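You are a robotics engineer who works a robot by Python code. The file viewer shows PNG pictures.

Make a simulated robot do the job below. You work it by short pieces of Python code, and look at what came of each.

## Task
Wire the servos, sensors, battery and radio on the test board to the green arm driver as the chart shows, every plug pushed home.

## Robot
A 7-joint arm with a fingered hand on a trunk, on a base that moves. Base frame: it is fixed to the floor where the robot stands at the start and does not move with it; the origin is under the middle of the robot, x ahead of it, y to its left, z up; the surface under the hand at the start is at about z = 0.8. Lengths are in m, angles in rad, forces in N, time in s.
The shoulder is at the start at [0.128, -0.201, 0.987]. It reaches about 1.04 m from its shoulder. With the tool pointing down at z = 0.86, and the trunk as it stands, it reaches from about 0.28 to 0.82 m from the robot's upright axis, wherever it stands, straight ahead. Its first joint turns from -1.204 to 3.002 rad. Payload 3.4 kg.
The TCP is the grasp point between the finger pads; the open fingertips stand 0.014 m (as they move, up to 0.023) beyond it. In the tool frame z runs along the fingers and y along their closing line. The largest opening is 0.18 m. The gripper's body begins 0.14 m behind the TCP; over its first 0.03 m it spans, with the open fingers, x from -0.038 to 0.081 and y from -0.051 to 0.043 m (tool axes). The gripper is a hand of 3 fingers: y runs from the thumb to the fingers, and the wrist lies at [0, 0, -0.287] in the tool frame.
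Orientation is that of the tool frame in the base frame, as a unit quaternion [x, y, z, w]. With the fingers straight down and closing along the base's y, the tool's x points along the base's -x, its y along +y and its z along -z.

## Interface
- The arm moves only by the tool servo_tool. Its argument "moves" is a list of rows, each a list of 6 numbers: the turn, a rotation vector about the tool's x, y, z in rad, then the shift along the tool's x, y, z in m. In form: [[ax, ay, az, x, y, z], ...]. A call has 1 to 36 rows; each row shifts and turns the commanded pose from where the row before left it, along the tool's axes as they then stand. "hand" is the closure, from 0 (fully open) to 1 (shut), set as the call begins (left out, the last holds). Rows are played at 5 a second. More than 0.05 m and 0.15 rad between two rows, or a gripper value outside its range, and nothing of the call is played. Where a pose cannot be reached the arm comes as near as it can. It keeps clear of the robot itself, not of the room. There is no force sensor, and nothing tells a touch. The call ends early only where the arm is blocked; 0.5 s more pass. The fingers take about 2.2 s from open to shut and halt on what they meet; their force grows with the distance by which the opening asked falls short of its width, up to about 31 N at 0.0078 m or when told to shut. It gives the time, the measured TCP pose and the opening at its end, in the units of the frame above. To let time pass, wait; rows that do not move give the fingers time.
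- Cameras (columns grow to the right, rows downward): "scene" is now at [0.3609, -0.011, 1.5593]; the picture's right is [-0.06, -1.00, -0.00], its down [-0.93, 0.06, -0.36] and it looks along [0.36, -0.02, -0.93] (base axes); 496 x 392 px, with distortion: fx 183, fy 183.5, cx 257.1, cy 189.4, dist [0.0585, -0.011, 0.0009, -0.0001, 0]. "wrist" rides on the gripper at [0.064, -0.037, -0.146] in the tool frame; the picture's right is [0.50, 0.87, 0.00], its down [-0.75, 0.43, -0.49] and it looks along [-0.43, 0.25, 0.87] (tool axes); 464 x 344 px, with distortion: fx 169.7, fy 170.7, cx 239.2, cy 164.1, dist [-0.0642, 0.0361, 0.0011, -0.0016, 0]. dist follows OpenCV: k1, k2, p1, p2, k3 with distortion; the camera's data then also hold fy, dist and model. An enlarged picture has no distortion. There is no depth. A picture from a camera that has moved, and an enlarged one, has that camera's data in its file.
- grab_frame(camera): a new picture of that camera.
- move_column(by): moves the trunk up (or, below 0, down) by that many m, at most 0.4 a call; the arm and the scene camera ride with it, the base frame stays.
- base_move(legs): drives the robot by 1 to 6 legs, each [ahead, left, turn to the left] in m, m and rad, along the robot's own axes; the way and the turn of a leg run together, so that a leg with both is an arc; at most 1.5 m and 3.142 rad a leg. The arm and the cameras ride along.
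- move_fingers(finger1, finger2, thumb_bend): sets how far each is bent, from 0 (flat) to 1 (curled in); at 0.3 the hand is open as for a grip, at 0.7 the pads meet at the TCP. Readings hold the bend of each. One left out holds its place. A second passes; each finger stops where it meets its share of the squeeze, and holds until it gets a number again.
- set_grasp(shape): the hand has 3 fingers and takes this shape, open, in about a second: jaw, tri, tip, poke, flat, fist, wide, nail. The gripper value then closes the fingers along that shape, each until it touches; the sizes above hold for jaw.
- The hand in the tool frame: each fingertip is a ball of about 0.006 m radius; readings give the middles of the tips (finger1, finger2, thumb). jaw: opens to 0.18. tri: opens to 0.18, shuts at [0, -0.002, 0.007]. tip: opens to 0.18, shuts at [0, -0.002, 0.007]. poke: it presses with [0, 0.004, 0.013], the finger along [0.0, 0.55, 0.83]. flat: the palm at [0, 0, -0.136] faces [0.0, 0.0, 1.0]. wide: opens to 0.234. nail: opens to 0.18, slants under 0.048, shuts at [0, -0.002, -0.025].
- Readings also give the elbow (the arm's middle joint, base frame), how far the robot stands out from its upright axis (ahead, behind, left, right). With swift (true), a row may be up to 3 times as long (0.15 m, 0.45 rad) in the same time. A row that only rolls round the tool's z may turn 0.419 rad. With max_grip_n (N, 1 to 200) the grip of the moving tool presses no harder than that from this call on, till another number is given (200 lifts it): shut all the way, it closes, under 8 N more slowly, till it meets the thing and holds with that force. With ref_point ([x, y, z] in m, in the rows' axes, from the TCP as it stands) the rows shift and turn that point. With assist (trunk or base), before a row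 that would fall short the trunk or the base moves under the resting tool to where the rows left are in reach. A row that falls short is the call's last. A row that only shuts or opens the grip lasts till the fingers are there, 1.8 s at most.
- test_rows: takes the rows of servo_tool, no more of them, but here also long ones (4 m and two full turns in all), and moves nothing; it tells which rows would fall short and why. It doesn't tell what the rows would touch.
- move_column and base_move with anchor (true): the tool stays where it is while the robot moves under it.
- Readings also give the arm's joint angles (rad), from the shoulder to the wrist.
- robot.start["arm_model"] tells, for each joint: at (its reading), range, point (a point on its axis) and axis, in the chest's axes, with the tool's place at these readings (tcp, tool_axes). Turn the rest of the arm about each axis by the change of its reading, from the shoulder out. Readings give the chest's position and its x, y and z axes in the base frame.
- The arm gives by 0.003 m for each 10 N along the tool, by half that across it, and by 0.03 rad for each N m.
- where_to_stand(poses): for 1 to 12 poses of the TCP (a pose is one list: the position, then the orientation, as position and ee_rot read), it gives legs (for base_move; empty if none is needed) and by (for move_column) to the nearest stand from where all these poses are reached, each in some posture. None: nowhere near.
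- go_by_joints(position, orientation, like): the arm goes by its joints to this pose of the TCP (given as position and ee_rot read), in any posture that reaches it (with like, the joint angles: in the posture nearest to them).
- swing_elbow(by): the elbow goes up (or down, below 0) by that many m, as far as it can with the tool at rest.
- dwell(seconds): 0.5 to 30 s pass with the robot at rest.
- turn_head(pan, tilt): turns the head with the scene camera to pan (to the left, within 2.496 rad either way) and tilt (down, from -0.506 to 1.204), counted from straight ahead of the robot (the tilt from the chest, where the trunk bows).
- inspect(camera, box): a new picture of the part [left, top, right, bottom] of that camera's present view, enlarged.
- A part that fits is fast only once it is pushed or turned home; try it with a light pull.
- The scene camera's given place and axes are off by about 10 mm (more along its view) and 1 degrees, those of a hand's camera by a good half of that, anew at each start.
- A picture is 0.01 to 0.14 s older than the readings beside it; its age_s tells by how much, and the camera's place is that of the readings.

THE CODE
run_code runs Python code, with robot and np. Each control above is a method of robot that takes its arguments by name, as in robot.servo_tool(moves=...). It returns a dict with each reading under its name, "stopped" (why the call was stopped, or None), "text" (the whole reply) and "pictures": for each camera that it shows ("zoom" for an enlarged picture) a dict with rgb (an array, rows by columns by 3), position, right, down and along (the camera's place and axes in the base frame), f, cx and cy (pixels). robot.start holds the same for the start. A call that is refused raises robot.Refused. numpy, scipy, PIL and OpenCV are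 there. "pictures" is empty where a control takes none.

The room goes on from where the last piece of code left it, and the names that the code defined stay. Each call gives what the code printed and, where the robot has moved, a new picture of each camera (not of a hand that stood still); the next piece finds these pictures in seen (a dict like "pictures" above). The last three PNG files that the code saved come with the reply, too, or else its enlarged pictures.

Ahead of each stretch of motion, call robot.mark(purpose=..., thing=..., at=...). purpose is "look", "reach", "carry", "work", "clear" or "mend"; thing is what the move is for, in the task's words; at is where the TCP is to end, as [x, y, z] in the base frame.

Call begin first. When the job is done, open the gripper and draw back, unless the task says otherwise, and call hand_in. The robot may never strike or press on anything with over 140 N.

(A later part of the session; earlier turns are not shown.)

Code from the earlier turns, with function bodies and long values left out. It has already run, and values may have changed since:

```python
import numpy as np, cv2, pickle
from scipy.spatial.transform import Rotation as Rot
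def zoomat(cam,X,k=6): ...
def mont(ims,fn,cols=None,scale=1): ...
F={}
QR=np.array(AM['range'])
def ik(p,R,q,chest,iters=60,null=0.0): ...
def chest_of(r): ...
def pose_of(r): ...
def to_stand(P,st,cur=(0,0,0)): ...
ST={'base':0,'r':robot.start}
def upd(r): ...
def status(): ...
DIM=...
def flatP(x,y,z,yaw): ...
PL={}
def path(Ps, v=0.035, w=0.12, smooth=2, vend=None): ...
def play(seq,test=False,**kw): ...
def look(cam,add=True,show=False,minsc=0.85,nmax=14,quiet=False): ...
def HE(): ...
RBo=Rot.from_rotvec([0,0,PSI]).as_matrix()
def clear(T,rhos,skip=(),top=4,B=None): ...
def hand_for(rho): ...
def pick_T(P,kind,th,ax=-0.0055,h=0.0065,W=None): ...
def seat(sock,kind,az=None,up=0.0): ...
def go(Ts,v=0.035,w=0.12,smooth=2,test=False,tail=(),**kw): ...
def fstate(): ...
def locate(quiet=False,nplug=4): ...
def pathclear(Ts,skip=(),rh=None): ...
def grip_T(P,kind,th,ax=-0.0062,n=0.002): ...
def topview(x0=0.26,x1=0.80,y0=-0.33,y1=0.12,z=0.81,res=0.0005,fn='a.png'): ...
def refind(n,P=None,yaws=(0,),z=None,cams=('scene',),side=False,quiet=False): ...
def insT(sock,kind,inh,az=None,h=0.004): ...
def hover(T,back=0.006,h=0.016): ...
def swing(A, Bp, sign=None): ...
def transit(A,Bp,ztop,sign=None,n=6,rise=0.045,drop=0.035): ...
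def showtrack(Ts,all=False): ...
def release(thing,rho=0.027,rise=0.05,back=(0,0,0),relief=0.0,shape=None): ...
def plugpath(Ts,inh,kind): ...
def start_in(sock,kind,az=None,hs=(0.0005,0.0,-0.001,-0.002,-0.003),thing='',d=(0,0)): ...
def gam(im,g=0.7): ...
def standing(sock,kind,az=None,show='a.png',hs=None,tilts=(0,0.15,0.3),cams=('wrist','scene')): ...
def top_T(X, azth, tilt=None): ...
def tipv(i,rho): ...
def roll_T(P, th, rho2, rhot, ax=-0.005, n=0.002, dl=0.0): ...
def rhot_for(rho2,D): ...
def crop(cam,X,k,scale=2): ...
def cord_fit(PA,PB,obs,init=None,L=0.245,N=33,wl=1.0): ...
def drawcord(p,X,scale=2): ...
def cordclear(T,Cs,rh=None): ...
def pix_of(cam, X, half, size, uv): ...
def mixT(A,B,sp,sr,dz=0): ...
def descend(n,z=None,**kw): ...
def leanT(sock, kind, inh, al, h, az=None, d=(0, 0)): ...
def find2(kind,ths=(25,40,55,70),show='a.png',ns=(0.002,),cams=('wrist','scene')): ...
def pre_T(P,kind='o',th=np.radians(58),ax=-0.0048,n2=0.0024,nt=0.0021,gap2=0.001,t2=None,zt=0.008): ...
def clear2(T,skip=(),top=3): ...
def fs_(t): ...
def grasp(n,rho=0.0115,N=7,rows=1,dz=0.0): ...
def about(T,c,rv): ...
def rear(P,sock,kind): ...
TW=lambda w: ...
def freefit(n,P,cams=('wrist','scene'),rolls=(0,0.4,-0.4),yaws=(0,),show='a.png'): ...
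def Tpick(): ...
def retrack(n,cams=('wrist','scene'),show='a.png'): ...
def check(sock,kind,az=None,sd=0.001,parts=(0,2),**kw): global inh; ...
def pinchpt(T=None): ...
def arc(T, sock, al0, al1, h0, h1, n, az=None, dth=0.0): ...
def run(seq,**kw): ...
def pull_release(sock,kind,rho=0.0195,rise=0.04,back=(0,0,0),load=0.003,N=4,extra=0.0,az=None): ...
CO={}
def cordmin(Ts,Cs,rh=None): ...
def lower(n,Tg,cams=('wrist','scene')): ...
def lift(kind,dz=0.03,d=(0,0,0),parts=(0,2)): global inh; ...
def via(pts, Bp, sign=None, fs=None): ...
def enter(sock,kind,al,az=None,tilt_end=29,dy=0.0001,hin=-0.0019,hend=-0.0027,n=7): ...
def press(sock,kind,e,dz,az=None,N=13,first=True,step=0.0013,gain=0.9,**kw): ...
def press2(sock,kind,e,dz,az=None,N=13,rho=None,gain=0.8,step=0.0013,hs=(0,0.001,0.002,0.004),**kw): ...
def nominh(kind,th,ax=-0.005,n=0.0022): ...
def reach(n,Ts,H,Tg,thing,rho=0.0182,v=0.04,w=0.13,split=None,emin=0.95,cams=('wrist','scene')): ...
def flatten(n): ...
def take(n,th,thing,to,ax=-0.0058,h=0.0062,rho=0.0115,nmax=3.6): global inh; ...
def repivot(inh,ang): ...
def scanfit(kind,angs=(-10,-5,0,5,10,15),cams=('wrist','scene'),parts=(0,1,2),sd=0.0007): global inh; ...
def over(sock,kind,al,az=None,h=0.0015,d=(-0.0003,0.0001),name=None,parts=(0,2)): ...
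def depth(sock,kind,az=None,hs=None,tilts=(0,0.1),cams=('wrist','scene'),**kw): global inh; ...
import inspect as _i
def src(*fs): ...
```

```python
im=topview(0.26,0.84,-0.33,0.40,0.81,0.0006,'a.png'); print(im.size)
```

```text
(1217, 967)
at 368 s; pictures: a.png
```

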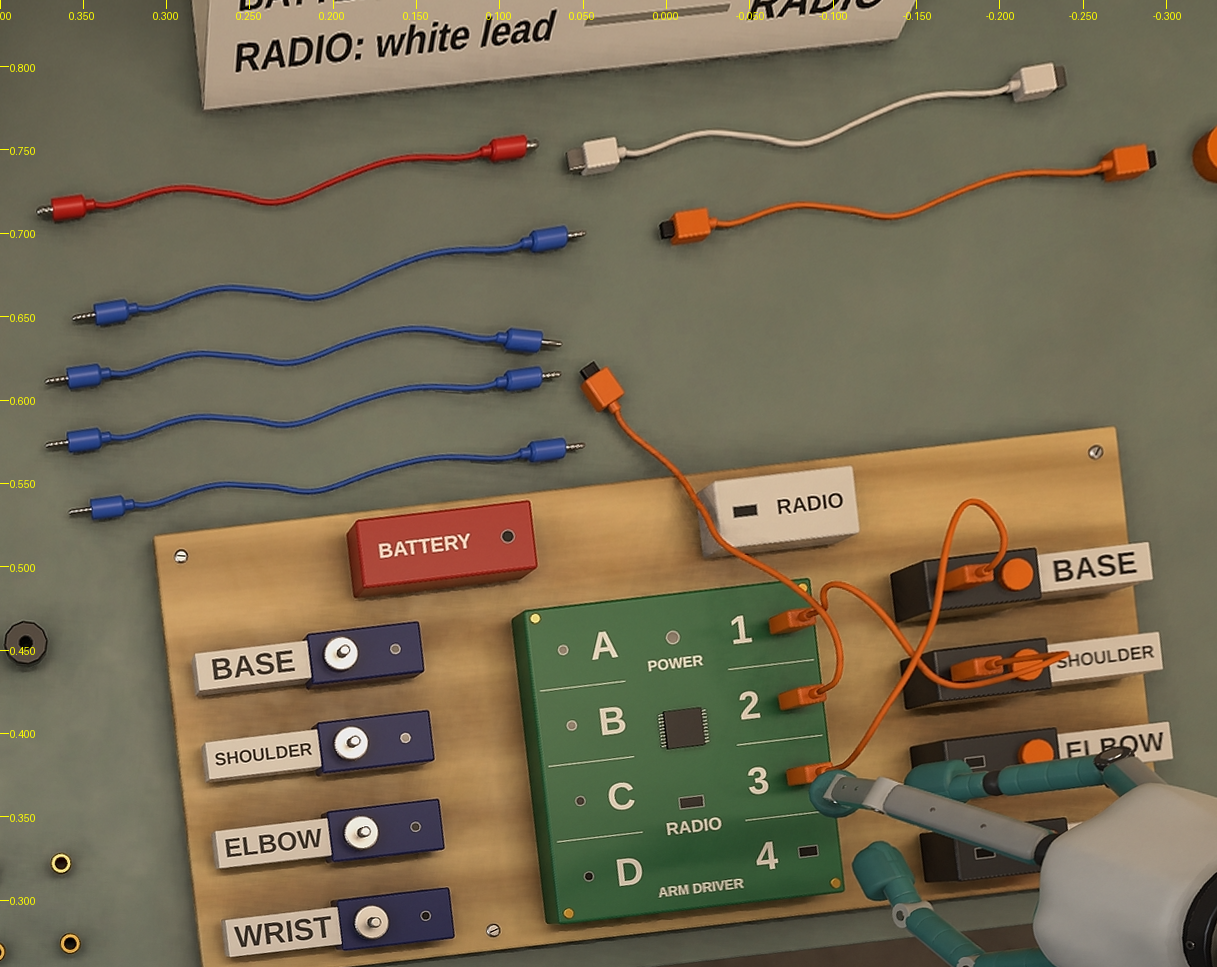

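```python
import os
print(os.listdir('.')[:40]); s=open('lib.py').read(); print(len(s)); 
import types
fn=[(k,v) for k,v in globals().items() if isinstance(v,types.FunctionType)]
ns=[]
for k,v in fn:
    try: _i.getsource(v)
    except Exception: ns.append(k+str(_i.signature(v))[:80]+'@'+v.__code__.co_filename)
print(ns)
```

```text
['now.json', '.link', '.new', 'a.png', '.mark', 'c.png', '.shown', 'l.png', 'lib.py', 'printed.txt', 'pics', 'b.png']
48698
['zoom(cam, box)@<string>', 'mont(ims, fn, cols=None, scale=1)@<string>', 'unit(v)@<string>', 'camR(p)@<string>', 'campose(p, cal=None)@<string>', 'proj(p, X, cal=None)@<string>', 'ray(p, uv, cal=None)@<string>', 'onz(p, uv, z)@<string>', 'tri(rays)@<string>', 'full(cam)@<string>', 'zoomat(cam, X, k=6)@<string>', 'tiles(cam, pts, k=6)@<string>', 'sample(ps, X)@<string>', 'ortho(ps, x0, x1, y0, y1, z, res=0.0005)@<string>', 'grid(im, x1, y1, res, step=0.05)@<string>', 'patch(ps, X, half, res, ex=(1, 0, 0), ey=(0, 1, 0))@<string>', 'symcenter(ps, X, hx, hy, search=0.002, res=0.0001, yaw=0.0, rnd=False)@<string>', 'ftype(n)@<string>', 'camdir(p, X)@<string>', 'meta(p)@<string>', 'zgroup(n)@<string>', 'bundle(views, verbose=True, fit_f=False)@<string>', 'fk(q)@<string>', 'ik(p, R, q, chest, iters=60, null=0.0)@<string>', 'chest_of(r)@<string>', 'hdir(a)@<string>', 'graspR(a, n, th)@<string>', 'quat(R)@<string>', 'pose_of(r)@<string>', 'chest_at(bx, by, h, ch)@<string>', 'track(poses, q, chest, null=0.05)@<string>', 'row(P0, P1)@<string>', 'to_stand(P, st, cur=(0, 0, 0))@<string>', 'upd(r)@<string>', 'status()@<string>', 'look(cam, add=True, show=False, minsc=0.85, nmax=14, quiet=False)@<string>', 'wt(n)@<string>', 'pnp(V, prior=None, sr=0.004, st=0.0025)@<string>', "solid(kind, D, part='body')@<string>", 'hull(p, P, pts)@<string>',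 'score(rgb, kind)@<string>', 'fingerish(c)@<string>', 'edges(p, P, kind, D, srch)@<string>', "fitplug(ps, P, kind, mode='free', dims=(), sr=0.3, st=0.01, srch=(0.003, 0.0015, 0.0008@<string>", 'overlay(p, P, kind, D=None, E=None, half=0.025, size=400, pts=())@<string>', 'flatP(x, y, z, yaw)@<string>', 'yawof(P)@<string>', 'best_tile(ps, X)@<string>', 'mul(A, B)@<string>', 'inv(A)@<string>', 'between(A, B, s)@<string>', 'path(Ps, v=0.035, w=0.12, smooth=2, vend=None)@<string>', 'play(seq, test=False, **kw)@<string>', 'HE()@<string>', 'toolpose()@<string>', 'locate(quiet=False, nplug=4)@<string>', 'tipsw(T=None)@<string>', 'view(cam, X, half=0.03, size=480, circ=(), plug=None, E=None)@<string>', "f(n, P=None, yaws=(0,), z=None, cams=('scene',), side=False, quiet=False)@<string>", 'finger_pts(rho, i, z=0.007)@<string>', 'hand_pts(rhos)@<string>', 'boxes()@<string>', 'clear(T, rhos, skip=(), top=4, B=None)@<string>', 'rho_c(kind, W=None)@<string>', 'hand_for(rho)@<string>', 'pick_T(P, kind, th, ax=-0.0055, h=0.0065, W=None)@<string>', 'seat(sock, kind, az=None, up=0.0)@<string>', 'tocmd(T)@<string>', 'up(T, d)@<string>', 'shift(T, v)@<string>', 'go(Ts, v=0.035, w=0.12, smooth=2, test=False, tail=(), **kw)@<string>', 'err(T, Tm=None)@<string>', 'bulbw(i, T=None)@<string>', 'parts(kind, D=None)@<string>', 'sdf(X, pt)@<string>', 'model_edges(kind, cam, D=None, step=0.0007)@<string>', 'prep(p)@<string>', 'rapid_edges(p, P, kind, srch, D=None, useparts=(0, 1, 2))@<string>', 'rapid(ps, P, kind, sr=0.3, st=0.005, srch=(0.0012, 0.0008, 0.0005, 0.0004), D=None, f@<string>', 'ov(p, P, kind, E=None, half=0.025, size=500, D=None, gamma=0.75)@<string>', "shots(X, cams=('wrist', 'scene'))@<string>", 'region_fit(ps, P, kind, starts, flat=False)@<string>', 'roll(P, a)@<string>', "refind(n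, P=None, yaws=(0,), z=None, cams=('scene',), side=False, quiet=False)@<string>", 'rect(ps, X, ex, ey, hx, hy, res)@<string>', 'match(tpl, ps, X, ex, ey, hx, hy, search, res)@<string>', 'make_lm(n, X, A, others, ex=None, ey=None, hx=0.006, hy=0.012, res=0.0003, search=0.009@<string>', 'see_lm(cam, V, nmax=8, search=0.005)@<string>', 'rhos()@<string>', 'pathclear(Ts, skip=(), rh=None)@<string>', 'toolfor(P, inh)@<string>', 'plugerr(inh, sock, kind, az=None)@<string>', "track_inh(inh, kind, cams=('wrist',), show='a.png', sd=0.0003, half=0.022, quiet=False, r@<string>", 'edge_score(ps, P, kind)@<string>', 'multi(ps, P, kind, rots=(0.09, 0.09, 0.06), extra=None, sr=0.15, st=0.003)@<string>', "seated(sock, kind, cams=('wrist',), hs=(0, 0.002, 0.004), az=None, show='a.png', sg=0.@<string>", 'ztable(X)@<string>', 'rel(P)@<string>', 'guess_inh(kind, a_tool, ax=-0.006, n=0.002)@<string>', "find_inh(kind, a_tool, cams=('wrist', 'scene'), show='a.png', n=None)@<string>"]
at 368 s; pictures: none, as the robot has not moved
```

```python
import ast
tree=ast.parse(s); last={}
for nd in tree.body:
    if isinstance(nd,ast.FunctionDef): last[nd.name]=ast.get_source_segment(s,nd)
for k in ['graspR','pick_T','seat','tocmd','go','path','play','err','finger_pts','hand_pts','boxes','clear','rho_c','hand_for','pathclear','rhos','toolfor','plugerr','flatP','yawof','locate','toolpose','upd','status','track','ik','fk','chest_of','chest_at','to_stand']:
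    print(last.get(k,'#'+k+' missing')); 
print([ast.get_source_segment(s,nd) for nd in tree.body if isinstance(nd,ast.Assign) and len(ast.get_source_segment(s,nd))<250])
```

```text
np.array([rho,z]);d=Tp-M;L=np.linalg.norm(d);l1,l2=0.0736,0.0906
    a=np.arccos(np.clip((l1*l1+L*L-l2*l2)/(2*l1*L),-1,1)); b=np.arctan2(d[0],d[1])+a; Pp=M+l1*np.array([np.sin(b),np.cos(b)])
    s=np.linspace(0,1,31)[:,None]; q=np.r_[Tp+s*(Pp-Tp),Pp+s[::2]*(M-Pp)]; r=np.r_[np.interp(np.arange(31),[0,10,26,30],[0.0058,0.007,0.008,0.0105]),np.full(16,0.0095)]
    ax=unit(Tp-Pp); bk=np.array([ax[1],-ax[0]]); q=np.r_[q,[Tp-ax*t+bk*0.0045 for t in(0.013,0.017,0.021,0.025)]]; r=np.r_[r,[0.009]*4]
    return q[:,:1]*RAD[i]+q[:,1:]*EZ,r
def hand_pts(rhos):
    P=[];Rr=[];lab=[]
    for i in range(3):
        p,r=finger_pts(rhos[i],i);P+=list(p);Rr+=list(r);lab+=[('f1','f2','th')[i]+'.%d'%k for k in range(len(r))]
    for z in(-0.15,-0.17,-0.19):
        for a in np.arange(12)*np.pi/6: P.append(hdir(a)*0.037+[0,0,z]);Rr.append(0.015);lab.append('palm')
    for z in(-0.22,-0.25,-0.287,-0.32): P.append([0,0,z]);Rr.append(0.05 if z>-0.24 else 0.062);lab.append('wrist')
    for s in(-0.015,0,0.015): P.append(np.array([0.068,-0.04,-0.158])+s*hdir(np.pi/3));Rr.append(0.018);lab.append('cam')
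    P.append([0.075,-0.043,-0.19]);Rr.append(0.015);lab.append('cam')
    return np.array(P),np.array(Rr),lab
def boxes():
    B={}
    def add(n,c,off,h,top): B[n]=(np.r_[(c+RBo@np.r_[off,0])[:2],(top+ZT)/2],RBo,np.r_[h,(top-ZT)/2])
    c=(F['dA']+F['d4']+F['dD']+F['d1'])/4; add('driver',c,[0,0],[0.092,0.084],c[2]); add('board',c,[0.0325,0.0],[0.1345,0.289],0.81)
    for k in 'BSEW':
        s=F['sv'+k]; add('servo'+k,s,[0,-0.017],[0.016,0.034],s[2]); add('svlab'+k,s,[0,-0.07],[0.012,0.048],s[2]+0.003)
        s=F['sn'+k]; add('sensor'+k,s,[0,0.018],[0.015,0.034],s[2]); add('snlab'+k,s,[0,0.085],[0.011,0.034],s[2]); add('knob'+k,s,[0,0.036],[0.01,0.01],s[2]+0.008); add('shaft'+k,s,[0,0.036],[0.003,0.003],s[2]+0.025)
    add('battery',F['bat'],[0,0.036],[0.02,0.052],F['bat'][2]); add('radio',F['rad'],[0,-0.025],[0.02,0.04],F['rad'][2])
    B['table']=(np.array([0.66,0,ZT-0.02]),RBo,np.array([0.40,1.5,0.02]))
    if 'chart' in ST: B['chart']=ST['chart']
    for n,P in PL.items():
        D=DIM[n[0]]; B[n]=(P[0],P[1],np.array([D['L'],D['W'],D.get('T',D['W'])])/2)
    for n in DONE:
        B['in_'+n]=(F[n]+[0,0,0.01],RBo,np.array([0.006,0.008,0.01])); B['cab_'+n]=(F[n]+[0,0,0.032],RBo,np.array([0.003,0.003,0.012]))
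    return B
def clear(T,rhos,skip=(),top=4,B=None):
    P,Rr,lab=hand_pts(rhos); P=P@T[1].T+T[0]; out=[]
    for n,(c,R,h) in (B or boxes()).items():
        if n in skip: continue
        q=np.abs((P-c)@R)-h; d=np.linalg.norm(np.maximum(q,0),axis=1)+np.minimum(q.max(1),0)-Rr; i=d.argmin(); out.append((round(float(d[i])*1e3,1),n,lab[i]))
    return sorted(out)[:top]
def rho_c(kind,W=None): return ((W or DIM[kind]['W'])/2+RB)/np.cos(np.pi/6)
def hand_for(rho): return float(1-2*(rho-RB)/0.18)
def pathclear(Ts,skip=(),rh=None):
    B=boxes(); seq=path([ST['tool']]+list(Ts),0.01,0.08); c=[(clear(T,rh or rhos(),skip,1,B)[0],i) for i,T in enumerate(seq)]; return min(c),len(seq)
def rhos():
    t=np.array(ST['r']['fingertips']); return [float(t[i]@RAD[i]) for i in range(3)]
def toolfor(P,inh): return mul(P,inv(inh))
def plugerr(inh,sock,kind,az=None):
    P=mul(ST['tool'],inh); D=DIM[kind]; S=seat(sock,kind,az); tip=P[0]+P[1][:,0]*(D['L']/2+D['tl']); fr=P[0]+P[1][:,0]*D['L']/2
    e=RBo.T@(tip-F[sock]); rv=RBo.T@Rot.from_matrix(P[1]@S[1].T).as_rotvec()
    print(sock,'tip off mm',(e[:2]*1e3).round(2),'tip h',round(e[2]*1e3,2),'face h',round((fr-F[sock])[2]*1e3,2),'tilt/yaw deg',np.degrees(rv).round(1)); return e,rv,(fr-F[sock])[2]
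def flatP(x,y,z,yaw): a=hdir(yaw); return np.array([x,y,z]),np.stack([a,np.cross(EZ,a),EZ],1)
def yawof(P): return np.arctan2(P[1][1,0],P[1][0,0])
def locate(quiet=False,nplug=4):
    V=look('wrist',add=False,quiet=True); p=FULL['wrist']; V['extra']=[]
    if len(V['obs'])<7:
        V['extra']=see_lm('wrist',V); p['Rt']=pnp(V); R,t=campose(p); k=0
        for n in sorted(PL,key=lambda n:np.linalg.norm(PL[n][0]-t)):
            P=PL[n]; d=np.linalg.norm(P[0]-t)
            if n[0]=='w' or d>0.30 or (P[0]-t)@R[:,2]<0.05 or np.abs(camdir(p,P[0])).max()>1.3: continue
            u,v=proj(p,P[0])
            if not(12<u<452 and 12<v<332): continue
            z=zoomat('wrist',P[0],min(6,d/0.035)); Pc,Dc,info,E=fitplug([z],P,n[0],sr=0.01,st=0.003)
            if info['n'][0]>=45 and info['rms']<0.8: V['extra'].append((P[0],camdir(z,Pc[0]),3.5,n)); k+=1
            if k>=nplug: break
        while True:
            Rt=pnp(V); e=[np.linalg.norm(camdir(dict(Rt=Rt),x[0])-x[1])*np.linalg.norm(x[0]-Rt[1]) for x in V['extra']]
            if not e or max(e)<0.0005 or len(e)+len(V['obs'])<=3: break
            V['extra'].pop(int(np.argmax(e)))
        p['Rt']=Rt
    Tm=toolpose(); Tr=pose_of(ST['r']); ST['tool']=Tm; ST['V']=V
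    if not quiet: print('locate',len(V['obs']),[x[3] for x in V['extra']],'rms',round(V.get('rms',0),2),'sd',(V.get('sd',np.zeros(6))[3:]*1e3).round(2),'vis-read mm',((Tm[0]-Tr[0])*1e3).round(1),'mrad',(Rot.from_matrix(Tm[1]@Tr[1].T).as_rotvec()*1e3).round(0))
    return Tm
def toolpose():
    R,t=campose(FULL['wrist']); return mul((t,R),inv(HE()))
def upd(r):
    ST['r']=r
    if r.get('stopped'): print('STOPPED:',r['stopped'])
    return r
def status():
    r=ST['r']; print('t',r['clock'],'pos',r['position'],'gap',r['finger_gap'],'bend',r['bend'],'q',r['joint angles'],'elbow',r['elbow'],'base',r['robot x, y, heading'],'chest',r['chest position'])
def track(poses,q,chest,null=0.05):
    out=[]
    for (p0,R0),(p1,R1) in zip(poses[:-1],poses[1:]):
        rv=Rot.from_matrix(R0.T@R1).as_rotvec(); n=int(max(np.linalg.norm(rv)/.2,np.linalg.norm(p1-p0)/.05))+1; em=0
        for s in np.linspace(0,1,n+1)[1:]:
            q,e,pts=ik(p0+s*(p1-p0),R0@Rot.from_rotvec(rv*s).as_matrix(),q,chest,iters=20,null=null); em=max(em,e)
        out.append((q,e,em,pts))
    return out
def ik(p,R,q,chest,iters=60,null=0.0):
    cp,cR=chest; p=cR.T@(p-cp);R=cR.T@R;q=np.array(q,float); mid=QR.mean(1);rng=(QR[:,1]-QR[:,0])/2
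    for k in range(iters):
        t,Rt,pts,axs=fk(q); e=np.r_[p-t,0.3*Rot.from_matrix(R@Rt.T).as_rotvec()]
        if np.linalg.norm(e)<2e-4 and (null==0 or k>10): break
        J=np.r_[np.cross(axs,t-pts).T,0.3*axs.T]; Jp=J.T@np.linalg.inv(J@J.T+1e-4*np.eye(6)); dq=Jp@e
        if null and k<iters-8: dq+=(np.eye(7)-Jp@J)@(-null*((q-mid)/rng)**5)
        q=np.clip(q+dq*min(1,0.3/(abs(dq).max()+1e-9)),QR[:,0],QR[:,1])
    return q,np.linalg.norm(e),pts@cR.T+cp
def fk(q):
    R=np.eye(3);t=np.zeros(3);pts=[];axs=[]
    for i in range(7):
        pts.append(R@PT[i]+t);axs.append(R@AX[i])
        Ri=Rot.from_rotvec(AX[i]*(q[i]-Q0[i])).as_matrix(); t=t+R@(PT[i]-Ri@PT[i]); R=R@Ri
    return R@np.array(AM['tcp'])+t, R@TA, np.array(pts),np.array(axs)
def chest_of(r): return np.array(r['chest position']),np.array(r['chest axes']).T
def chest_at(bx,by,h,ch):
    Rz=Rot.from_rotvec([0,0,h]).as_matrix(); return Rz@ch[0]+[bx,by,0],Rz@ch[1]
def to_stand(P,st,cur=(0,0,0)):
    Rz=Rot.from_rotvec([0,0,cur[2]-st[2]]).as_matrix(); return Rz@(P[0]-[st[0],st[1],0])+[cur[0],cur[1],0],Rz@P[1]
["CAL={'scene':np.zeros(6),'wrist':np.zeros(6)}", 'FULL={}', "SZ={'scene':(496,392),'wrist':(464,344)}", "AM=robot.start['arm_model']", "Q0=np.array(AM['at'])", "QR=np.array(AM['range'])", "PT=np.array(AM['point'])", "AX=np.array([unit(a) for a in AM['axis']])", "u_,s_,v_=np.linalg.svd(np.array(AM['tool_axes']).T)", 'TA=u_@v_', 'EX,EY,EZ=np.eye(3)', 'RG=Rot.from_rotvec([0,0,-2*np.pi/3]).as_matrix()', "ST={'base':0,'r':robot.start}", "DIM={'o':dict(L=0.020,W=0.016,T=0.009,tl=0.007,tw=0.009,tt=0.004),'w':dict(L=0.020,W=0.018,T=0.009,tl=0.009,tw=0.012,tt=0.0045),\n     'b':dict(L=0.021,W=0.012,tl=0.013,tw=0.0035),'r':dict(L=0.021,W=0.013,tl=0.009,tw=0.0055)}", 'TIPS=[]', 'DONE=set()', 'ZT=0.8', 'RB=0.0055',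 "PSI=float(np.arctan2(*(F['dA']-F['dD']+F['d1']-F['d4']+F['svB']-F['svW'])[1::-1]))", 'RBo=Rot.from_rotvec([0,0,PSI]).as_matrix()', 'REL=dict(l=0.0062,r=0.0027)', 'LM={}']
at 368 s; pictures: none, as the robot has not moved
```

```python
print(os.path.getsize('printed.txt'), len(os.listdir('pics')), sorted(os.listdir('pics'))[:10])
im=topview(0.26,0.86,-0.62,-0.0,0.80,0.0006,'a.png'); print(im.size); status()
```

```text
0 11570 ['000_scene.json', '000_scene.png', '000_wrist.json', '000_wrist.png', '001_scene.json', '001_scene.png', '001_wrist.json', '001_wrist.png', '002_zoom.json', '002_zoom.png']
(1034, 1000)
t 368.2 pos [0.342, -0.0684, 0.9088] gap 0.0275 bend [0.64, 0.64, 0.64] q [-0.494, 1.349, 1.606, 2.082, -1.398, 2.018, 1.274] elbow [0.0253, -0.2045, 0.9582] base [-0.0602, 0.3809, 0.004] chest [0.0482, 0.3728, 0.9984]
at 368 s; pictures: a.png
```

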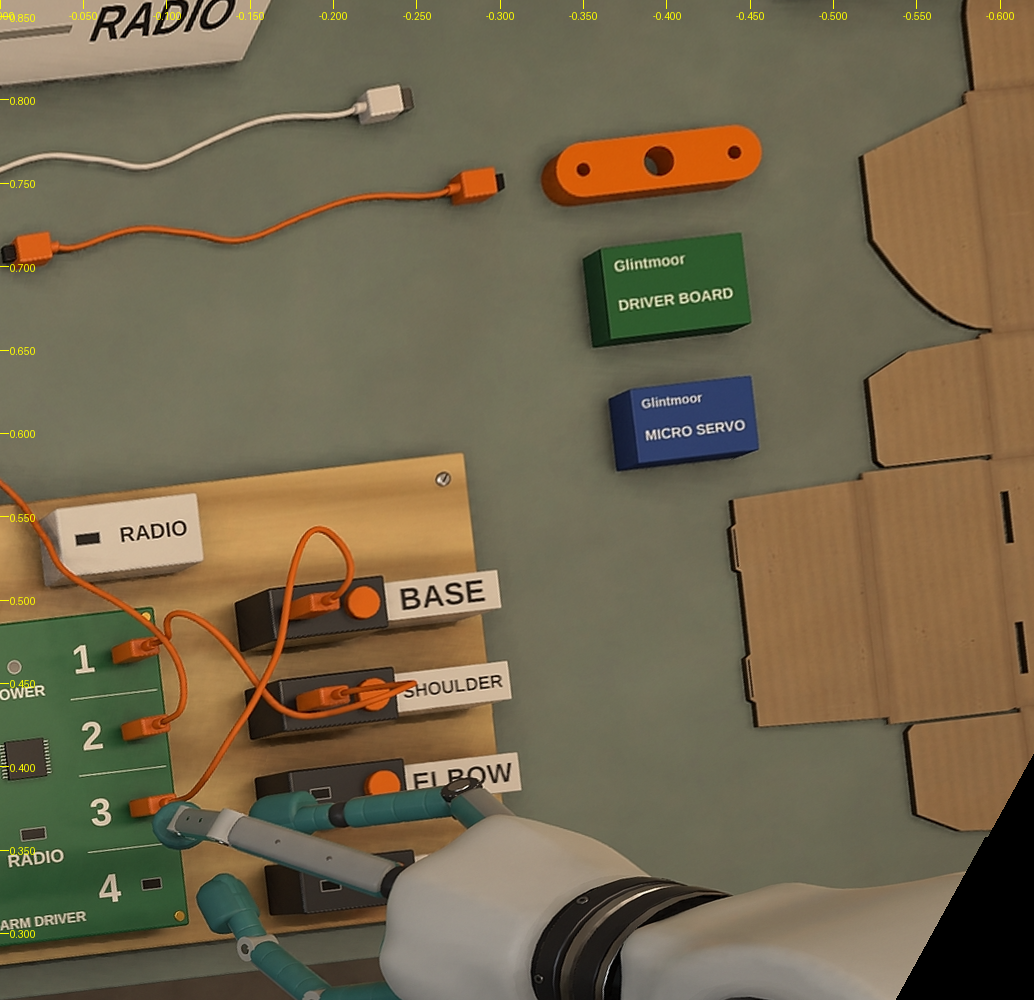

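```python
print(QR.round(2))
look('scene',add=False,quiet=True)
ims=refind('o4L')+refind('o4R')+refind('o3L',flatP(0.609,0.037,0.805,0.6),yaws=(-0.2,0,0.2))+refind('b3R',flatP(0.637,0.083,0.806,-1.65),yaws=(-0.1,0,0.1))+refind('b2R')+refind('b4R')
mont(ims,'a.png',cols=3)
TH=np.radians(50); Tg=pick_T(PL['o4L'],'o',TH,ax=-0.0058,h=0.0068); H=hover(Tg,0.002,0.011); print(clear(Tg,[0.0182]*3))
A=ST['tool']; f,an,ro=swing(A,H); print(np.degrees([an,ro]))
print({k:(v[:,2].max().round(3),v[:,0].min().round(3),v[:,0].max().round(3),v[:,1].min().round(3),v[:,1].max().round(3)) for k,v in CO.items()})
```

```text
[[-1.15  2.97]
 [-0.4   2.57]
 [-2.57  2.57]
 [ 0.03  2.51]
 [-2.86  2.86]
 [-2.01  2.01]
 [-3.    3.  ]]
o4L [ 0.7069 -0.0157  0.8049] 1.736 [180] 171 0.58
o4R [ 0.7455 -0.2796  0.8045] -1.417 [189] 179 0.41
o3L [0.6086 0.0369 0.805 ] 0.607 [176] 165 0.51
b3R [0.6381 0.0849 0.8059] -1.651 [177] 136 0.67
b2R [0.6148 0.0853 0.8059] -1.458 [180] 133 0.72
b4R [0.6992 0.07   0.8059] -1.45 [177] 132 0.69
[(-0.1, 'table', 'f2.0'), (2.3, 'o4L', 'th.0'), (47.7, 'w1L', 'f1.0'), (51.0, 'chart', 'f2.30')]
[43.2937 92.7177]
{'o2': (np.float64(0.935), np.float64(0.414), np.float64(0.467), np.float64(-0.157), np.float64(-0.048)), 'o1': (np.float64(0.915), np.float64(0.372), np.float64(0.505), np.float64(-0.149), np.float64(-0.06))}
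at 368 s; pictures: a.png
```

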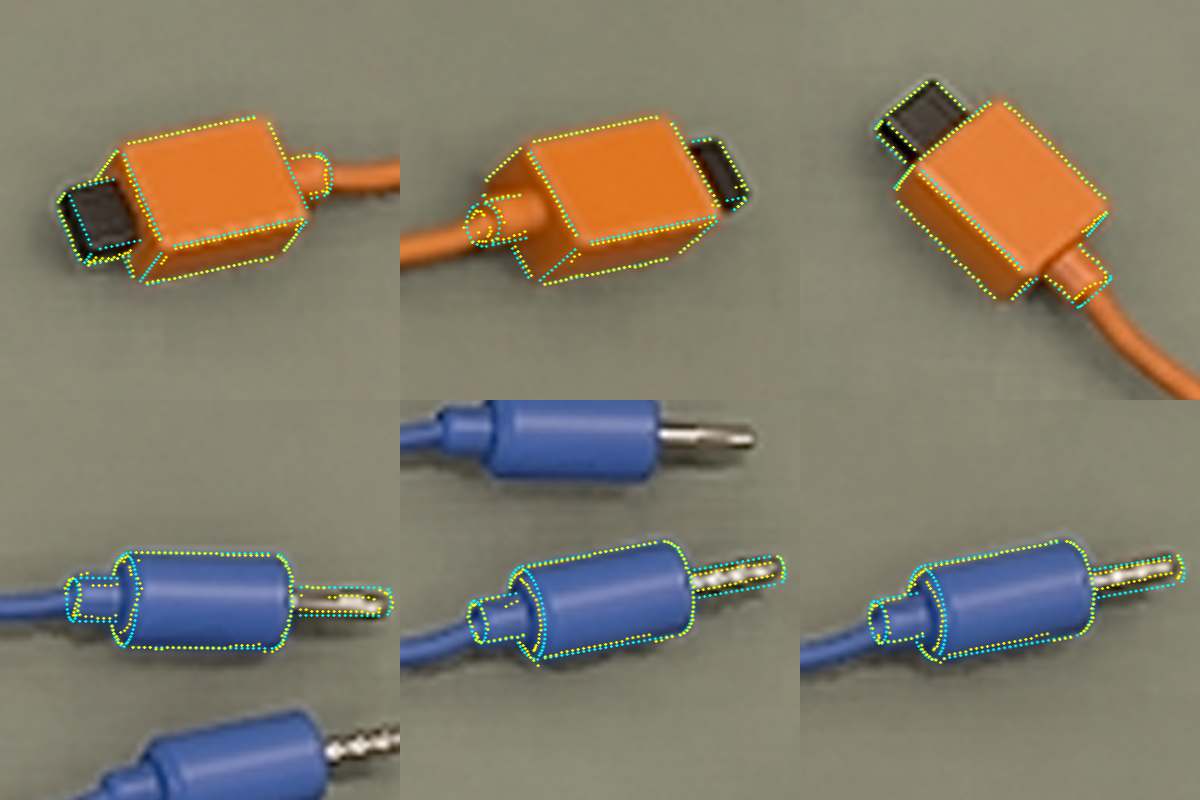

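```python
def sT(sock,kind='o'): return seat(sock,kind)
CO['o3']=cord_fit(seat('d2','o'),PL['o3L'],[],init=[[0.455,-0.045,0.90],[0.50,-0.02,0.87],[0.55,0.0,0.825]])
p=zoomat('scene',np.array([0.48,-0.06,0.86]),4)
im=drawcord(p,np.r_[CO['o1'],CO['o2'],CO['o3']],2); mont([im],'a.png')
Ts=[(A[0]+[0.0,0.012,0.05],f(0.03)),(np.array([0.40,-0.03,0.995]),f(0.2)),(np.array([0.52,-0.02,0.995]),f(0.5)),(np.array([0.64,-0.02,0.94]),f(0.85)),(H[0]+[-0.005,-0.004,0.04],f(0.99)),H]
print(pathclear(Ts,rh=[0.0182]*3),cordmin(Ts,list(CO.values()),[0.0182]*3)); print(go(Ts,v=0.04,w=0.13,test=True)); showtrack(Ts,True)
```

```text
(((4.8, 'o4L', 'f2.0'), 53), 54) (32.4, 'f2.0', 0)
would fall short: row 3, 4, 5, 6, 7, 8, 9, 10, 11, 12 (row 3: joint 1, 6 at its end (1 is at the shoulder); short by 0.012 m and 0.035 rad; the last pose is in reach with the trunk moved by -0.1 m; with assist the robot looks for a place from which the rows are in reach)
[-0.53  1.45  1.71  1.99 -1.32  2.01  1.37] 29.9 elbow [ 0.054 -0.209  0.986] wrist [ 0.268 -0.071  1.235]
[-0.41  1.65  1.51  1.77 -1.24  2.01  1.66] 21.6 elbow [ 0.111 -0.205  1.034] wrist [ 0.344 -0.077  1.273]
[-0.38  1.91  1.13  1.32 -1.03  1.83  1.89] 0.0 elbow [ 0.183 -0.176  1.097] wrist [ 0.496 -0.122  1.262]
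[-0.67  2.29  0.75  0.66 -0.49  1.83  2.  ] 0.0 elbow [ 0.31  -0.097  1.111] wrist [ 0.654 -0.18   1.178]
[-0.95  2.57 -0.93  0.41  1.24  2.01  1.77] 31.3 elbow [ 0.376 -0.051  1.01 ] wrist [ 0.705 -0.203  1.075]
[-1.05  2.57 -1.14  0.41  1.5   2.01  1.77] 38.0 elbow [ 0.369 -0.061  0.998] wrist [ 0.698 -0.221  1.048]
max ik err mm 38.0
at 368 s; pictures: scene, wrist, a.png
```

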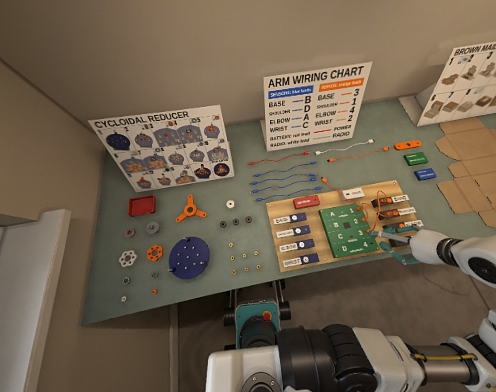

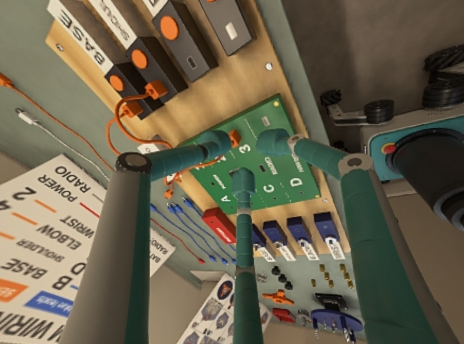

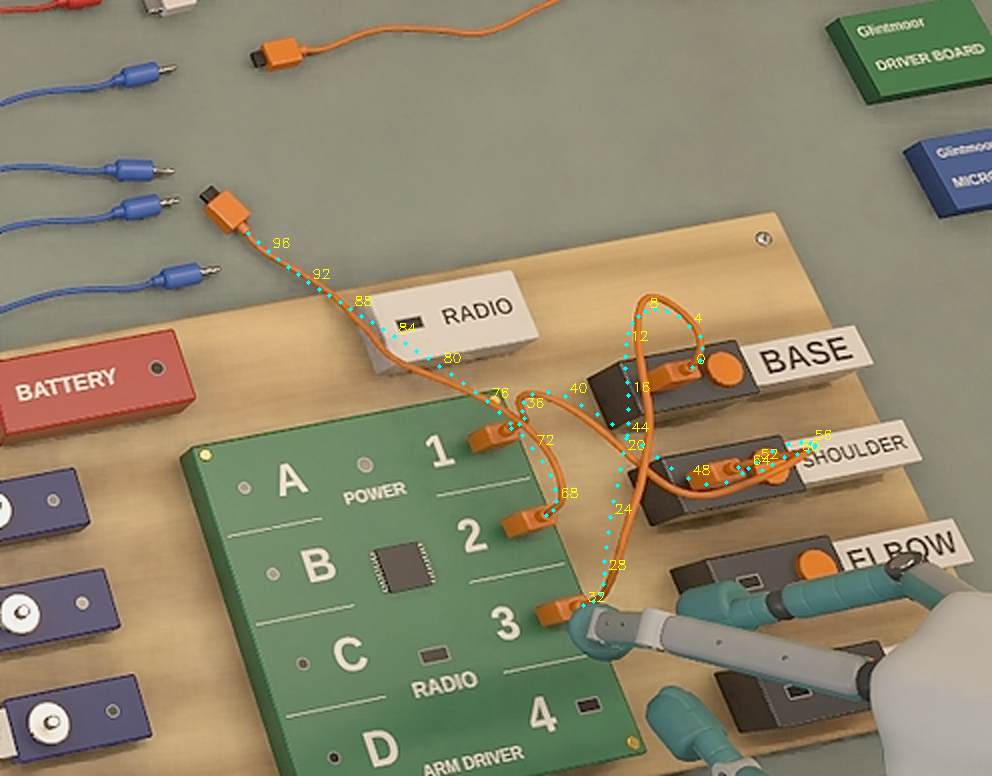

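```python
print({k:v for k,v in ST['r'].items() if k not in('pictures','text')})
ch=chest_of(ST['r']); cur=ST['r']['robot x, y, heading']
inh0=nominh('o',50)
def Tins(s,al=17,az=None,k='o',i=None): return leanT(s,k,i or inh0,np.radians(al),0.003,az)
poses={'o4L':Tg,'svE':Tins('svE'),'o4R':pick_T(flatP(0.48,-0.345,0.805,-1.06),'o',TH),'d4':Tins('d4'),'o3L':pick_T(PL['o3L'],'o',np.radians(52)),'svW':Tins('svW')}
def margin(q): return (np.minimum(q-QR[:,0],QR[:,1]-q))
def bestq(T,st,q0=None):
    Tl=to_stand(T,st,cur); best=None
    for q in ([q0] if q0 is not None else [])+[[-0.5,1.35,1.6,2.0,-1.4,1.8,1.3],[-0.3,1.9,1.1,1.2,-1.0,1.5,1.9],[0.0,1.5,1.3,1.2,-1.2,1.2,-1.0]]:
        q,e,pts=ik(Tl[0],Tl[1],q,ch,iters=60,null=0.1)
        m=margin(q).min()-e*50
        if pts[3][2]<0.93: m-=(0.93-pts[3][2])*3
        if best is None or m>best[0]: best=(m,q,pts[3])
    return best
for st in [(-0.06,0.381,0),(0.0,0.381,0),(0.0,0.3,0),(0.0,0.2,0),(-0.06,0.3,0),(-0.06,0.2,0),(-0.1,0.2,0),(-0.06,0.1,0)]:
    print(st,{k:round(float(bestq(T,st)[0]),2) for k,T in poses.items()})
```

```text
{'stopped': None, 'clock': 368.2, 'position': [0.342, -0.0684, 0.9088], 'ee_rot': [-0.311, 0.941, -0.03, 0.13], 'finger_gap': 0.0275, 'shape': 'jaw', 'bend': [0.64, 0.64, 0.64], 'fingertips': [[0.0168, 0.0102, 0.0061], [-0.0184, 0.011, 0.0075], [-0.0004, -0.0201, 0.0071]], 'joint angles': [-0.494, 1.349, 1.606, 2.082, -1.398, 2.018, 1.274], 'elbow': [0.0253, -0.2045, 0.9582], "joints allow a turn about the tool's z of": [1.745, -4.189], 'trunk travel left (down, up)': [-0.103, 0.44], 'robot x, y, heading': [-0.0602, 0.3809, 0.004], 'stands out': [0.43, 0.27, 0.252, 0.653], 'chest position': [0.0482, 0.3728, 0.9984], 'chest axes': [[0.9333, 0.008, -0.359], [-0.0062, 1.0, 0.0061], [0.359, -0.0035, 0.9333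]], 'head pan, tilt': [-0.063, 1.201]}
(-0.06, 0.381, 0) {'o4L': -1.37, 'svE': 0.21, 'o4R': 0.48, 'd4': 0.03, 'o3L': 0.51, 'svW': 0.09}
(0.0, 0.381, 0) {'o4L': 0.22, 'svE': 0.07, 'o4R': 0.45, 'd4': -0.08, 'o3L': 0.57, 'svW': -0.01}
(0.0, 0.3, 0) {'o4L': 0.29, 'svE': 0.06, 'o4R': 0.32, 'd4': -0.93, 'o3L': 0.44, 'svW': -0.03}
(0.0, 0.2, 0) {'o4L': 0.25, 'svE': -0.13, 'o4R': 0.16, 'd4': -5.46, 'o3L': 0.35, 'svW': -0.86}
(-0.06, 0.3, 0) {'o4L': 0.03, 'svE': 0.2, 'o4R': 0.37, 'd4': -0.12, 'o3L': 0.61, 'svW': 0.09}
(-0.06, 0.2, 0) {'o4L': 0.1, 'svE': 0.06, 'o4R': 0.24, 'd4': -3.52, 'o3L': 0.41, 'svW': -0.1}
(-0.1, 0.2, 0) {'o4L': -3.66, 'svE': 0.17, 'o4R': 0.33, 'd4': -1.85, 'o3L': 0.33, 'svW': 0.03}
(-0.06, 0.1, 0) {'o4L': 0.03, 'svE': -1.31, 'o4R': 0.23, 'd4': -5.65, 'o3L': 0.13, 'svW': -3.35}
at 368 s; pictures: none, as the robot has not moved
```

```python
TH=np.radians(54); poses['o4L']=pick_T(PL['o4L'],'o',TH,ax=-0.0058,h=0.0068)
res=[]
for bx in (-0.06,-0.04,-0.02,0.0):
  for by in (0.30,0.38,0.46):
    for hd in (-0.3,-0.15,0,0.15,0.3):
        m={k:round(float(bestq(poses[k],(bx,by,hd))[0]),2) for k in('o4L','d4','svW','svE')}; res.append((min(m.values()),(bx,by,hd),m))
res.sort(key=lambda a:-a[0])
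for r_ in res[:12]: print(r_)
print([r_ for r_ in res if r_[1][1:]==(0.38,0)])
```

```text
(-0.01, (-0.04, 0.38, 0), {'o4L': 0.01, 'd4': -0.01, 'svW': 0.05, 'svE': 0.16})
(-0.02, (0.0, 0.38, -0.15), {'o4L': 0.01, 'd4': -0.02, 'svW': 0.13, 'svE': 0.27})
(-0.03, (-0.06, 0.38, 0.15), {'o4L': 0.13, 'd4': -0.03, 'svW': -0.02, 'svE': 0.05})
(-0.05, (-0.02, 0.38, 0), {'o4L': 0.19, 'd4': -0.05, 'svW': 0.02, 'svE': 0.11})
(-0.06, (-0.04, 0.38, 0.15), {'o4L': 0.19, 'd4': -0.06, 'svW': -0.04, 'svE': 0.02})
(-0.06, (0.0, 0.46, 0.3), {'o4L': 0.1, 'd4': -0.06, 'svW': -0.01, 'svE': -0.01})
(-0.07, (0.0, 0.46, 0.15), {'o4L': 0.11, 'd4': -0.07, 'svW': -0.03, 'svE': -0.01})
(-0.08, (-0.06, 0.38, 0.3), {'o4L': 0.18, 'd4': -0.08, 'svW': -0.04, 'svE': -0.03})
(-0.08, (0.0, 0.38, 0), {'o4L': 0.28, 'd4': -0.08, 'svW': -0.01, 'svE': 0.07})
(-0.09, (-0.04, 0.38, 0.3), {'o4L': 0.19, 'd4': -0.09, 'svW': -0.04, 'svE': -0.04})
(-0.09, (-0.02, 0.38, 0.15), {'o4L': 0.26, 'd4': -0.09, 'svW': -0.06, 'svE': -0.01})
(-0.09, (-0.02, 0.38, 0.3), {'o4L': 0.23, 'd4': -0.09, 'svW': -0.04, 'svE': -0.04})
[(-0.01, (-0.04, 0.38, 0), {'o4L': 0.01, 'd4': -0.01, 'svW': 0.05, 'svE': 0.16}), (-0.05, (-0.02, 0.38, 0), {'o4L': 0.19, 'd4': -0.05, 'svW': 0.02, 'svE': 0.11}), (-0.08, (0.0, 0.38, 0), {'o4L': 0.28, 'd4': -0.08, 'svW': -0.01, 'svE': 0.07}), (-4.0, (-0.06, 0.38, 0), {'o4L': -4.0, 'd4': 0.03, 'svW': 0.09, 'svE': 0.21})]
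at 368 s; pictures: none, as the robot has not moved
```

```python
TH=np.radians(51); Tg=pick_T(PL['o4L'],'o',TH,ax=-0.0058,h=0.0068); H=hover(Tg,0.002,0.011); A=ST['tool']; f,an,ro=swing(A,H)
Ry=lambda d:Rot.from_rotvec([0,-np.radians(d),0]).as_matrix()
Ts=[(A[0]+[0.012,0.015,0.045],Ry(12)@f(0.03)),(np.array([0.41,-0.03,0.99]),Ry(15)@f(0.2)),(np.array([0.51,-0.02,0.99]),Ry(8)@f(0.5)),(np.array([0.60,-0.02,0.95]),f(0.8))]
print(pathclear(Ts,rh=[0.0182]*3),cordmin(Ts,list(CO.values()),[0.0182]*3)); print(go(Ts,v=0.04,w=0.13,test=True)); showtrack(Ts,True)
```

```text
(((29.0, 'cab_d3', 'th.0'), 0), 34) (31.3, 'f2.0', 0)
every row is in reach
[-0.43  1.33  1.67  2.11 -1.38  1.94  1.33] 0.0 elbow [ 0.02  -0.205  0.95 ] wrist [ 0.225 -0.067  1.208]
[-0.4   1.49  1.57  1.94 -1.31  1.85  1.61] 0.0 elbow [ 0.068 -0.21   0.993] wrist [ 0.284 -0.076  1.244]
[-0.39  1.79  1.24  1.48 -1.11  1.76  1.92] 0.0 elbow [ 0.152 -0.192  1.066] wrist [ 0.448 -0.12   1.252]
[-0.53  2.15  0.82  0.92 -0.66  1.77  2.05] 0.0 elbow [ 0.259 -0.132  1.118] wrist [ 0.608 -0.169  1.195]
max ik err mm 0.0
at 368 s; pictures: scene, wrist
```

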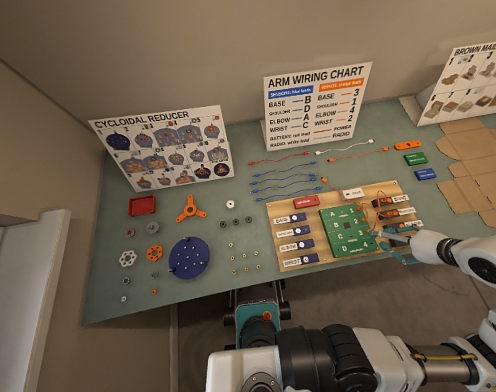

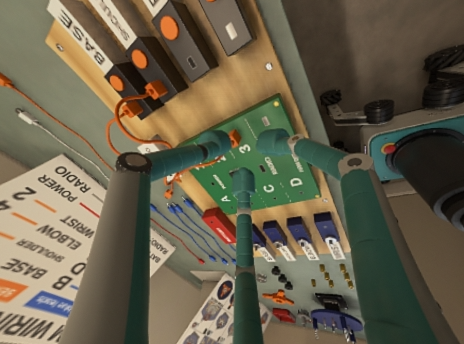

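```python
def drive(ahead,left=0.0,turn=0.0):
    r0=pose_of(ST['r']); T0=ST['tool']; r=upd(robot.base_move(legs=[[float(ahead),float(left),float(turn)]])); r1=pose_of(r)
    dR=r1[1]@r0[1].T; ST['cmd']=(ST['cmd'][0]+r1[0]-r0[0],dR@ST['cmd'][1]); ST['tool']=(T0[0]+r1[0]-r0[0],dR@T0[1]); print('base',r['robot x, y, heading'],'t',r['clock'])
robot.mark(purpose='reach',thing='orange ELBOW lead, first plug',at=[float(x) for x in Tg[0]])
seq=path([ST['tool']]+Ts,0.04,0.13); run(seq,hand=hand_for(0.0182),max_grip_n=7); print(ST['r']['elbow'],ST['r']['joint angles'])
drive(0.05); locate(); look('scene',add=False,quiet=True); status()
A=ST['tool']; f,an,ro=swing(A,H); Ts=[(H[0]+[-0.012,-0.004,0.05],f(0.9)),H]
print(pathclear(Ts,rh=[0.0182]*3)); print(go(Ts,v=0.03,w=0.13,test=True)); showtrack(Ts,True)
```

```text
rows 15 t 371.8 read-cmd mm [-2.7  3.2 -0. ] mrad [ 2. -0.  3.] gap 0.0247 bend [0.64, 0.65, 0.64] elbow z 1.0791
[0.2696, -0.1374, 1.0791] [-0.754, 2.094, 1.314, 0.913, -0.916, 1.887, 2.166]
base [-0.0114, 0.3794, 0.009] t 372.9
locate 2 ['radT', 'ch5', 'ch4', 'batT', 'ch3', 'ch2', 'o3L'] rms 0.62 sd [0.29 0.25 0.25] vis-read mm [-0.7  1.  -0.8] mrad [-0. -2. -0.]
t 372.9 pos [0.6519, -0.019, 0.951] gap 0.0247 bend [0.64, 0.65, 0.64] q [-0.754, 2.094, 1.314, 0.915, -0.916, 1.887, 2.166] elbow [0.3198, -0.1393, 1.0786] base [-0.0114, 0.3794, 0.009] chest [0.1022, 0.3724, 0.9971]
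(((4.8, 'o4L', 'f2.0'), 15), 16)
every row is in reach
[-0.9   2.27  1.01  0.55 -0.6   1.88  2.16] 0.0 elbow [ 0.383 -0.098  1.055] wrist [ 0.724 -0.202  1.104]
[-0.95  2.32  0.81  0.53 -0.41  1.81  2.1 ] 0.1 elbow [ 0.395 -0.089  1.04 ] wrist [ 0.738 -0.2    1.051]
max ik err mm 0.1
at 373 s; pictures: scene, wrist, 5898_zoom.png, 5899_zoom.png, 5900_zoom.png
```

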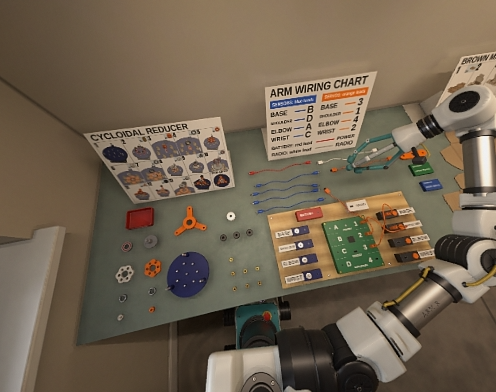

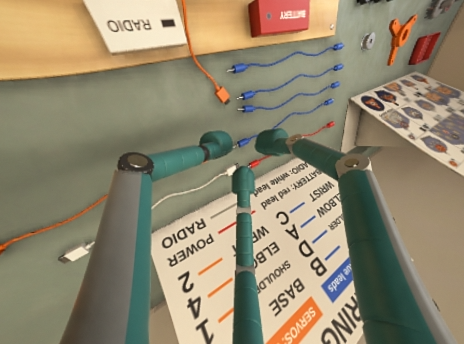

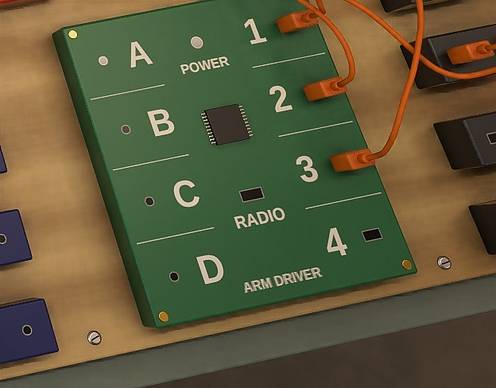

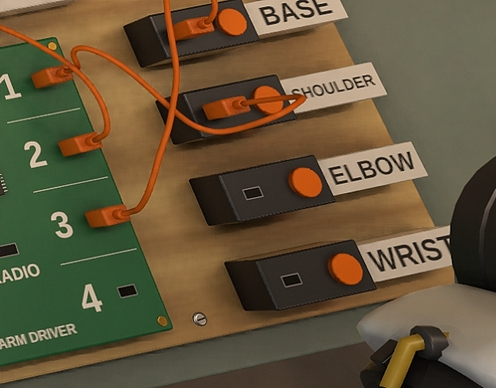

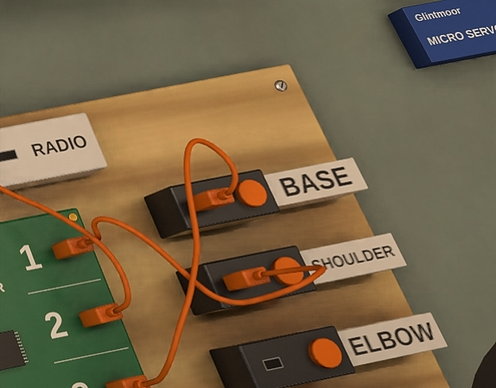

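```python
reach('o4L',Ts,H,Tg,'orange ELBOW lead, first plug',rho=0.0182,v=0.03); print(ST['r']['elbow'],ST['r']['joint angles'])
```

```text
rows 7 t 375.6 read-cmd mm [-5.8  1.9  0.8] mrad [ 1. -8.  3.] gap 0.0247 bend [0.64, 0.65, 0.64] elbow z 1.0456
locate 0 ['ch5', 'o4L', 'o3L', 'b4R', 'b3R'] rms 0.47 sd [0.52 0.44 0.4 ] vis-read mm [ 1.5  2.4 -1.5] mrad [-0. -0. -0.]
tool-aim mm [-0.89  0.13  0.04] mrad [-0. -5.  0.]
t 375.6 bend [0.64, 0.65, 0.64] rho [18.5, 18.7, 19.1] lat [-0.1, 0.5, 0.2] z [6.9 8.1 7.5]
o4L moved [ 0.  -0.2  0.1] yaw 1.717 pitch -0.3 roll -0.8 [165, 127] 202
tips in plug mm [[12.7, 0.8, 29.3], [-8.1, -15.4, 10.3], [-8.8, 17.1, 11.3]]
[0.3848, -0.0923, 1.0456] [-0.929, 2.29, 0.857, 0.578, -0.463, 1.798, 2.121]
at 376 s; pictures: scene, wrist, a.png
```

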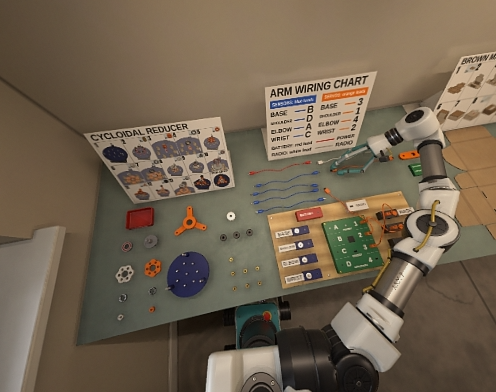

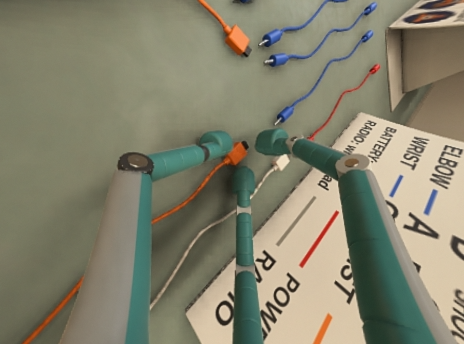

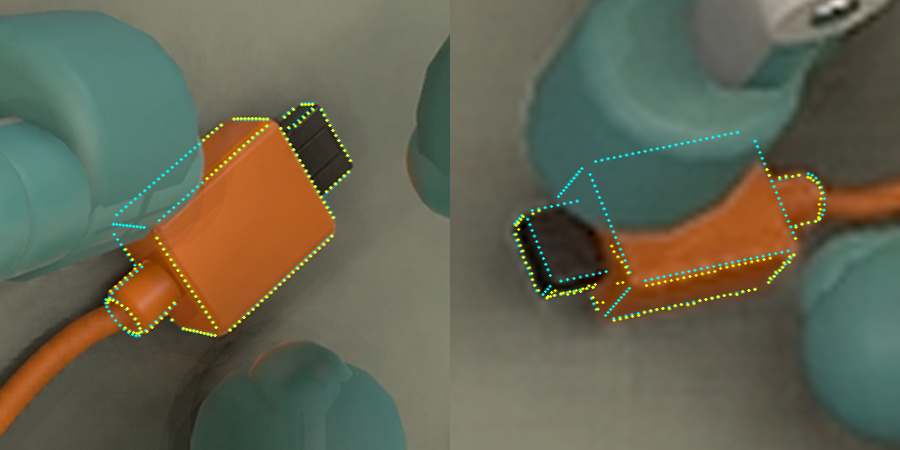

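```python
inh=nominh('o',51); ok=take('o4L',TH,'orange ELBOW lead, first plug','svE'); print(ok)
```

```text
rows 4 t 377.0 read-cmd mm [-4.3  3.   0.5] mrad [ 4. -2.  4.] gap 0.0257 bend [0.64, 0.65, 0.64] elbow z 1.0405
locate 0 ['ch4', 'ch5', 'o4L', 'o3L', 'b4R', 'b3R'] rms 0.38 sd [0.45 0.4  0.37] vis-read mm [-0.6  1.1  0.2] mrad [-2. -0. -2.]
tool-aim mm [-0.57 -0.22  1.44] mrad [2. 6. 0.]
t 377.0 bend [0.64, 0.65, 0.64] rho [18.5, 19.0, 17.6] lat [-0.1, 0.1, 0.4] z [6.9 6.7 6.7]
o4L moved [ 0.1  0.  -0.1] yaw 1.715 pitch -0.5 roll -0.8 [188, 89] 194
tips in plug mm [[14.1, 0.5, 19.4], [-7.6, -15.7, 1.3], [-6.8, 16.1, 2.7]]
tips over table [24.4  6.7  7.6]
rows 1 t 377.9 read-cmd mm [-5.9  2.4 -1. ] mrad [ 2. -1.  5.] gap 0.0159 bend [0.71, 0.67, 0.66] elbow z 1.0405
t 377.9 bend [0.71, 0.67, 0.66] rho [5.0, 15.2, 12.9] lat [0.0, -2.1, 0.2] z [3.9 6.5 7.3]
locate 0 ['ch4', 'ch5', 'ch2', 'o3L', 'b4R', 'b3R', 'b2R'] rms 0.38 sd [0.56 0.36 0.21] vis-read mm [0.8 2.  0.5] mrad [-1.  2. -1.]
pinch dist 25.5 tips h [16.5  7.6  6.9]
inh [80, 41] scores [(88, np.float64(0.3)), (87, np.float64(0.2)), (87, np.float64(0.2)), (82, np.float64(0.8)), (81, np.float64(0.9)), (81, np.float64(0.8))] moved mm [1.8 0.4 0.4] deg [-3.8 -0.7  3.6]
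theta 51.0 z in plug [ 0.63  0.03 -0.78] tips in plug mm [[0.5, -0.4, 11.0], [-7.0, -13.3, 1.0], [-5.4, 12.1, 2.4]]
lowest mm -0.0
rows 6 t 379.6 read-cmd mm [-3.2  3.3  0.4] mrad [ 4. -2.  4.] gap 0.0164 bend [0.7, 0.66, 0.66] elbow z 1.0547
t 379.6 bend [0.7, 0.66, 0.66] rho [8.6, 14.8, 12.9] lat [0.0, -0.2, 0.2] z [4.7 6.5 7.3]
locate 0 ['ch5', 'o3L', 'b4R', 'b3R', 'b2R'] rms 0.42 sd [0.74 0.54 0.42] vis-read mm [-1.   1.8 -1.4] mrad [-2. -0. -0.]
inh [102, 40] scores [(95, np.float64(0.8)), (95, np.float64(0.8)), (94, np.float64(0.8)), (94, np.float64(0.8)), (94, np.float64(0.8)), (94, np.float64(0.8))] moved mm [-0.4 -0.2 -1. ] deg [ 5.2  0.8 -3.4]
pinch 24.2 theta 50.3 z in plug [ 0.64 -0.   -0.77] tips in plug mm [[4.0, 0.9, 13.7], [-6.9, -12.0, 2.3], [-5.7, 12.2, 2.2]]
True
at 380 s; pictures: scene, wrist, a.png
```

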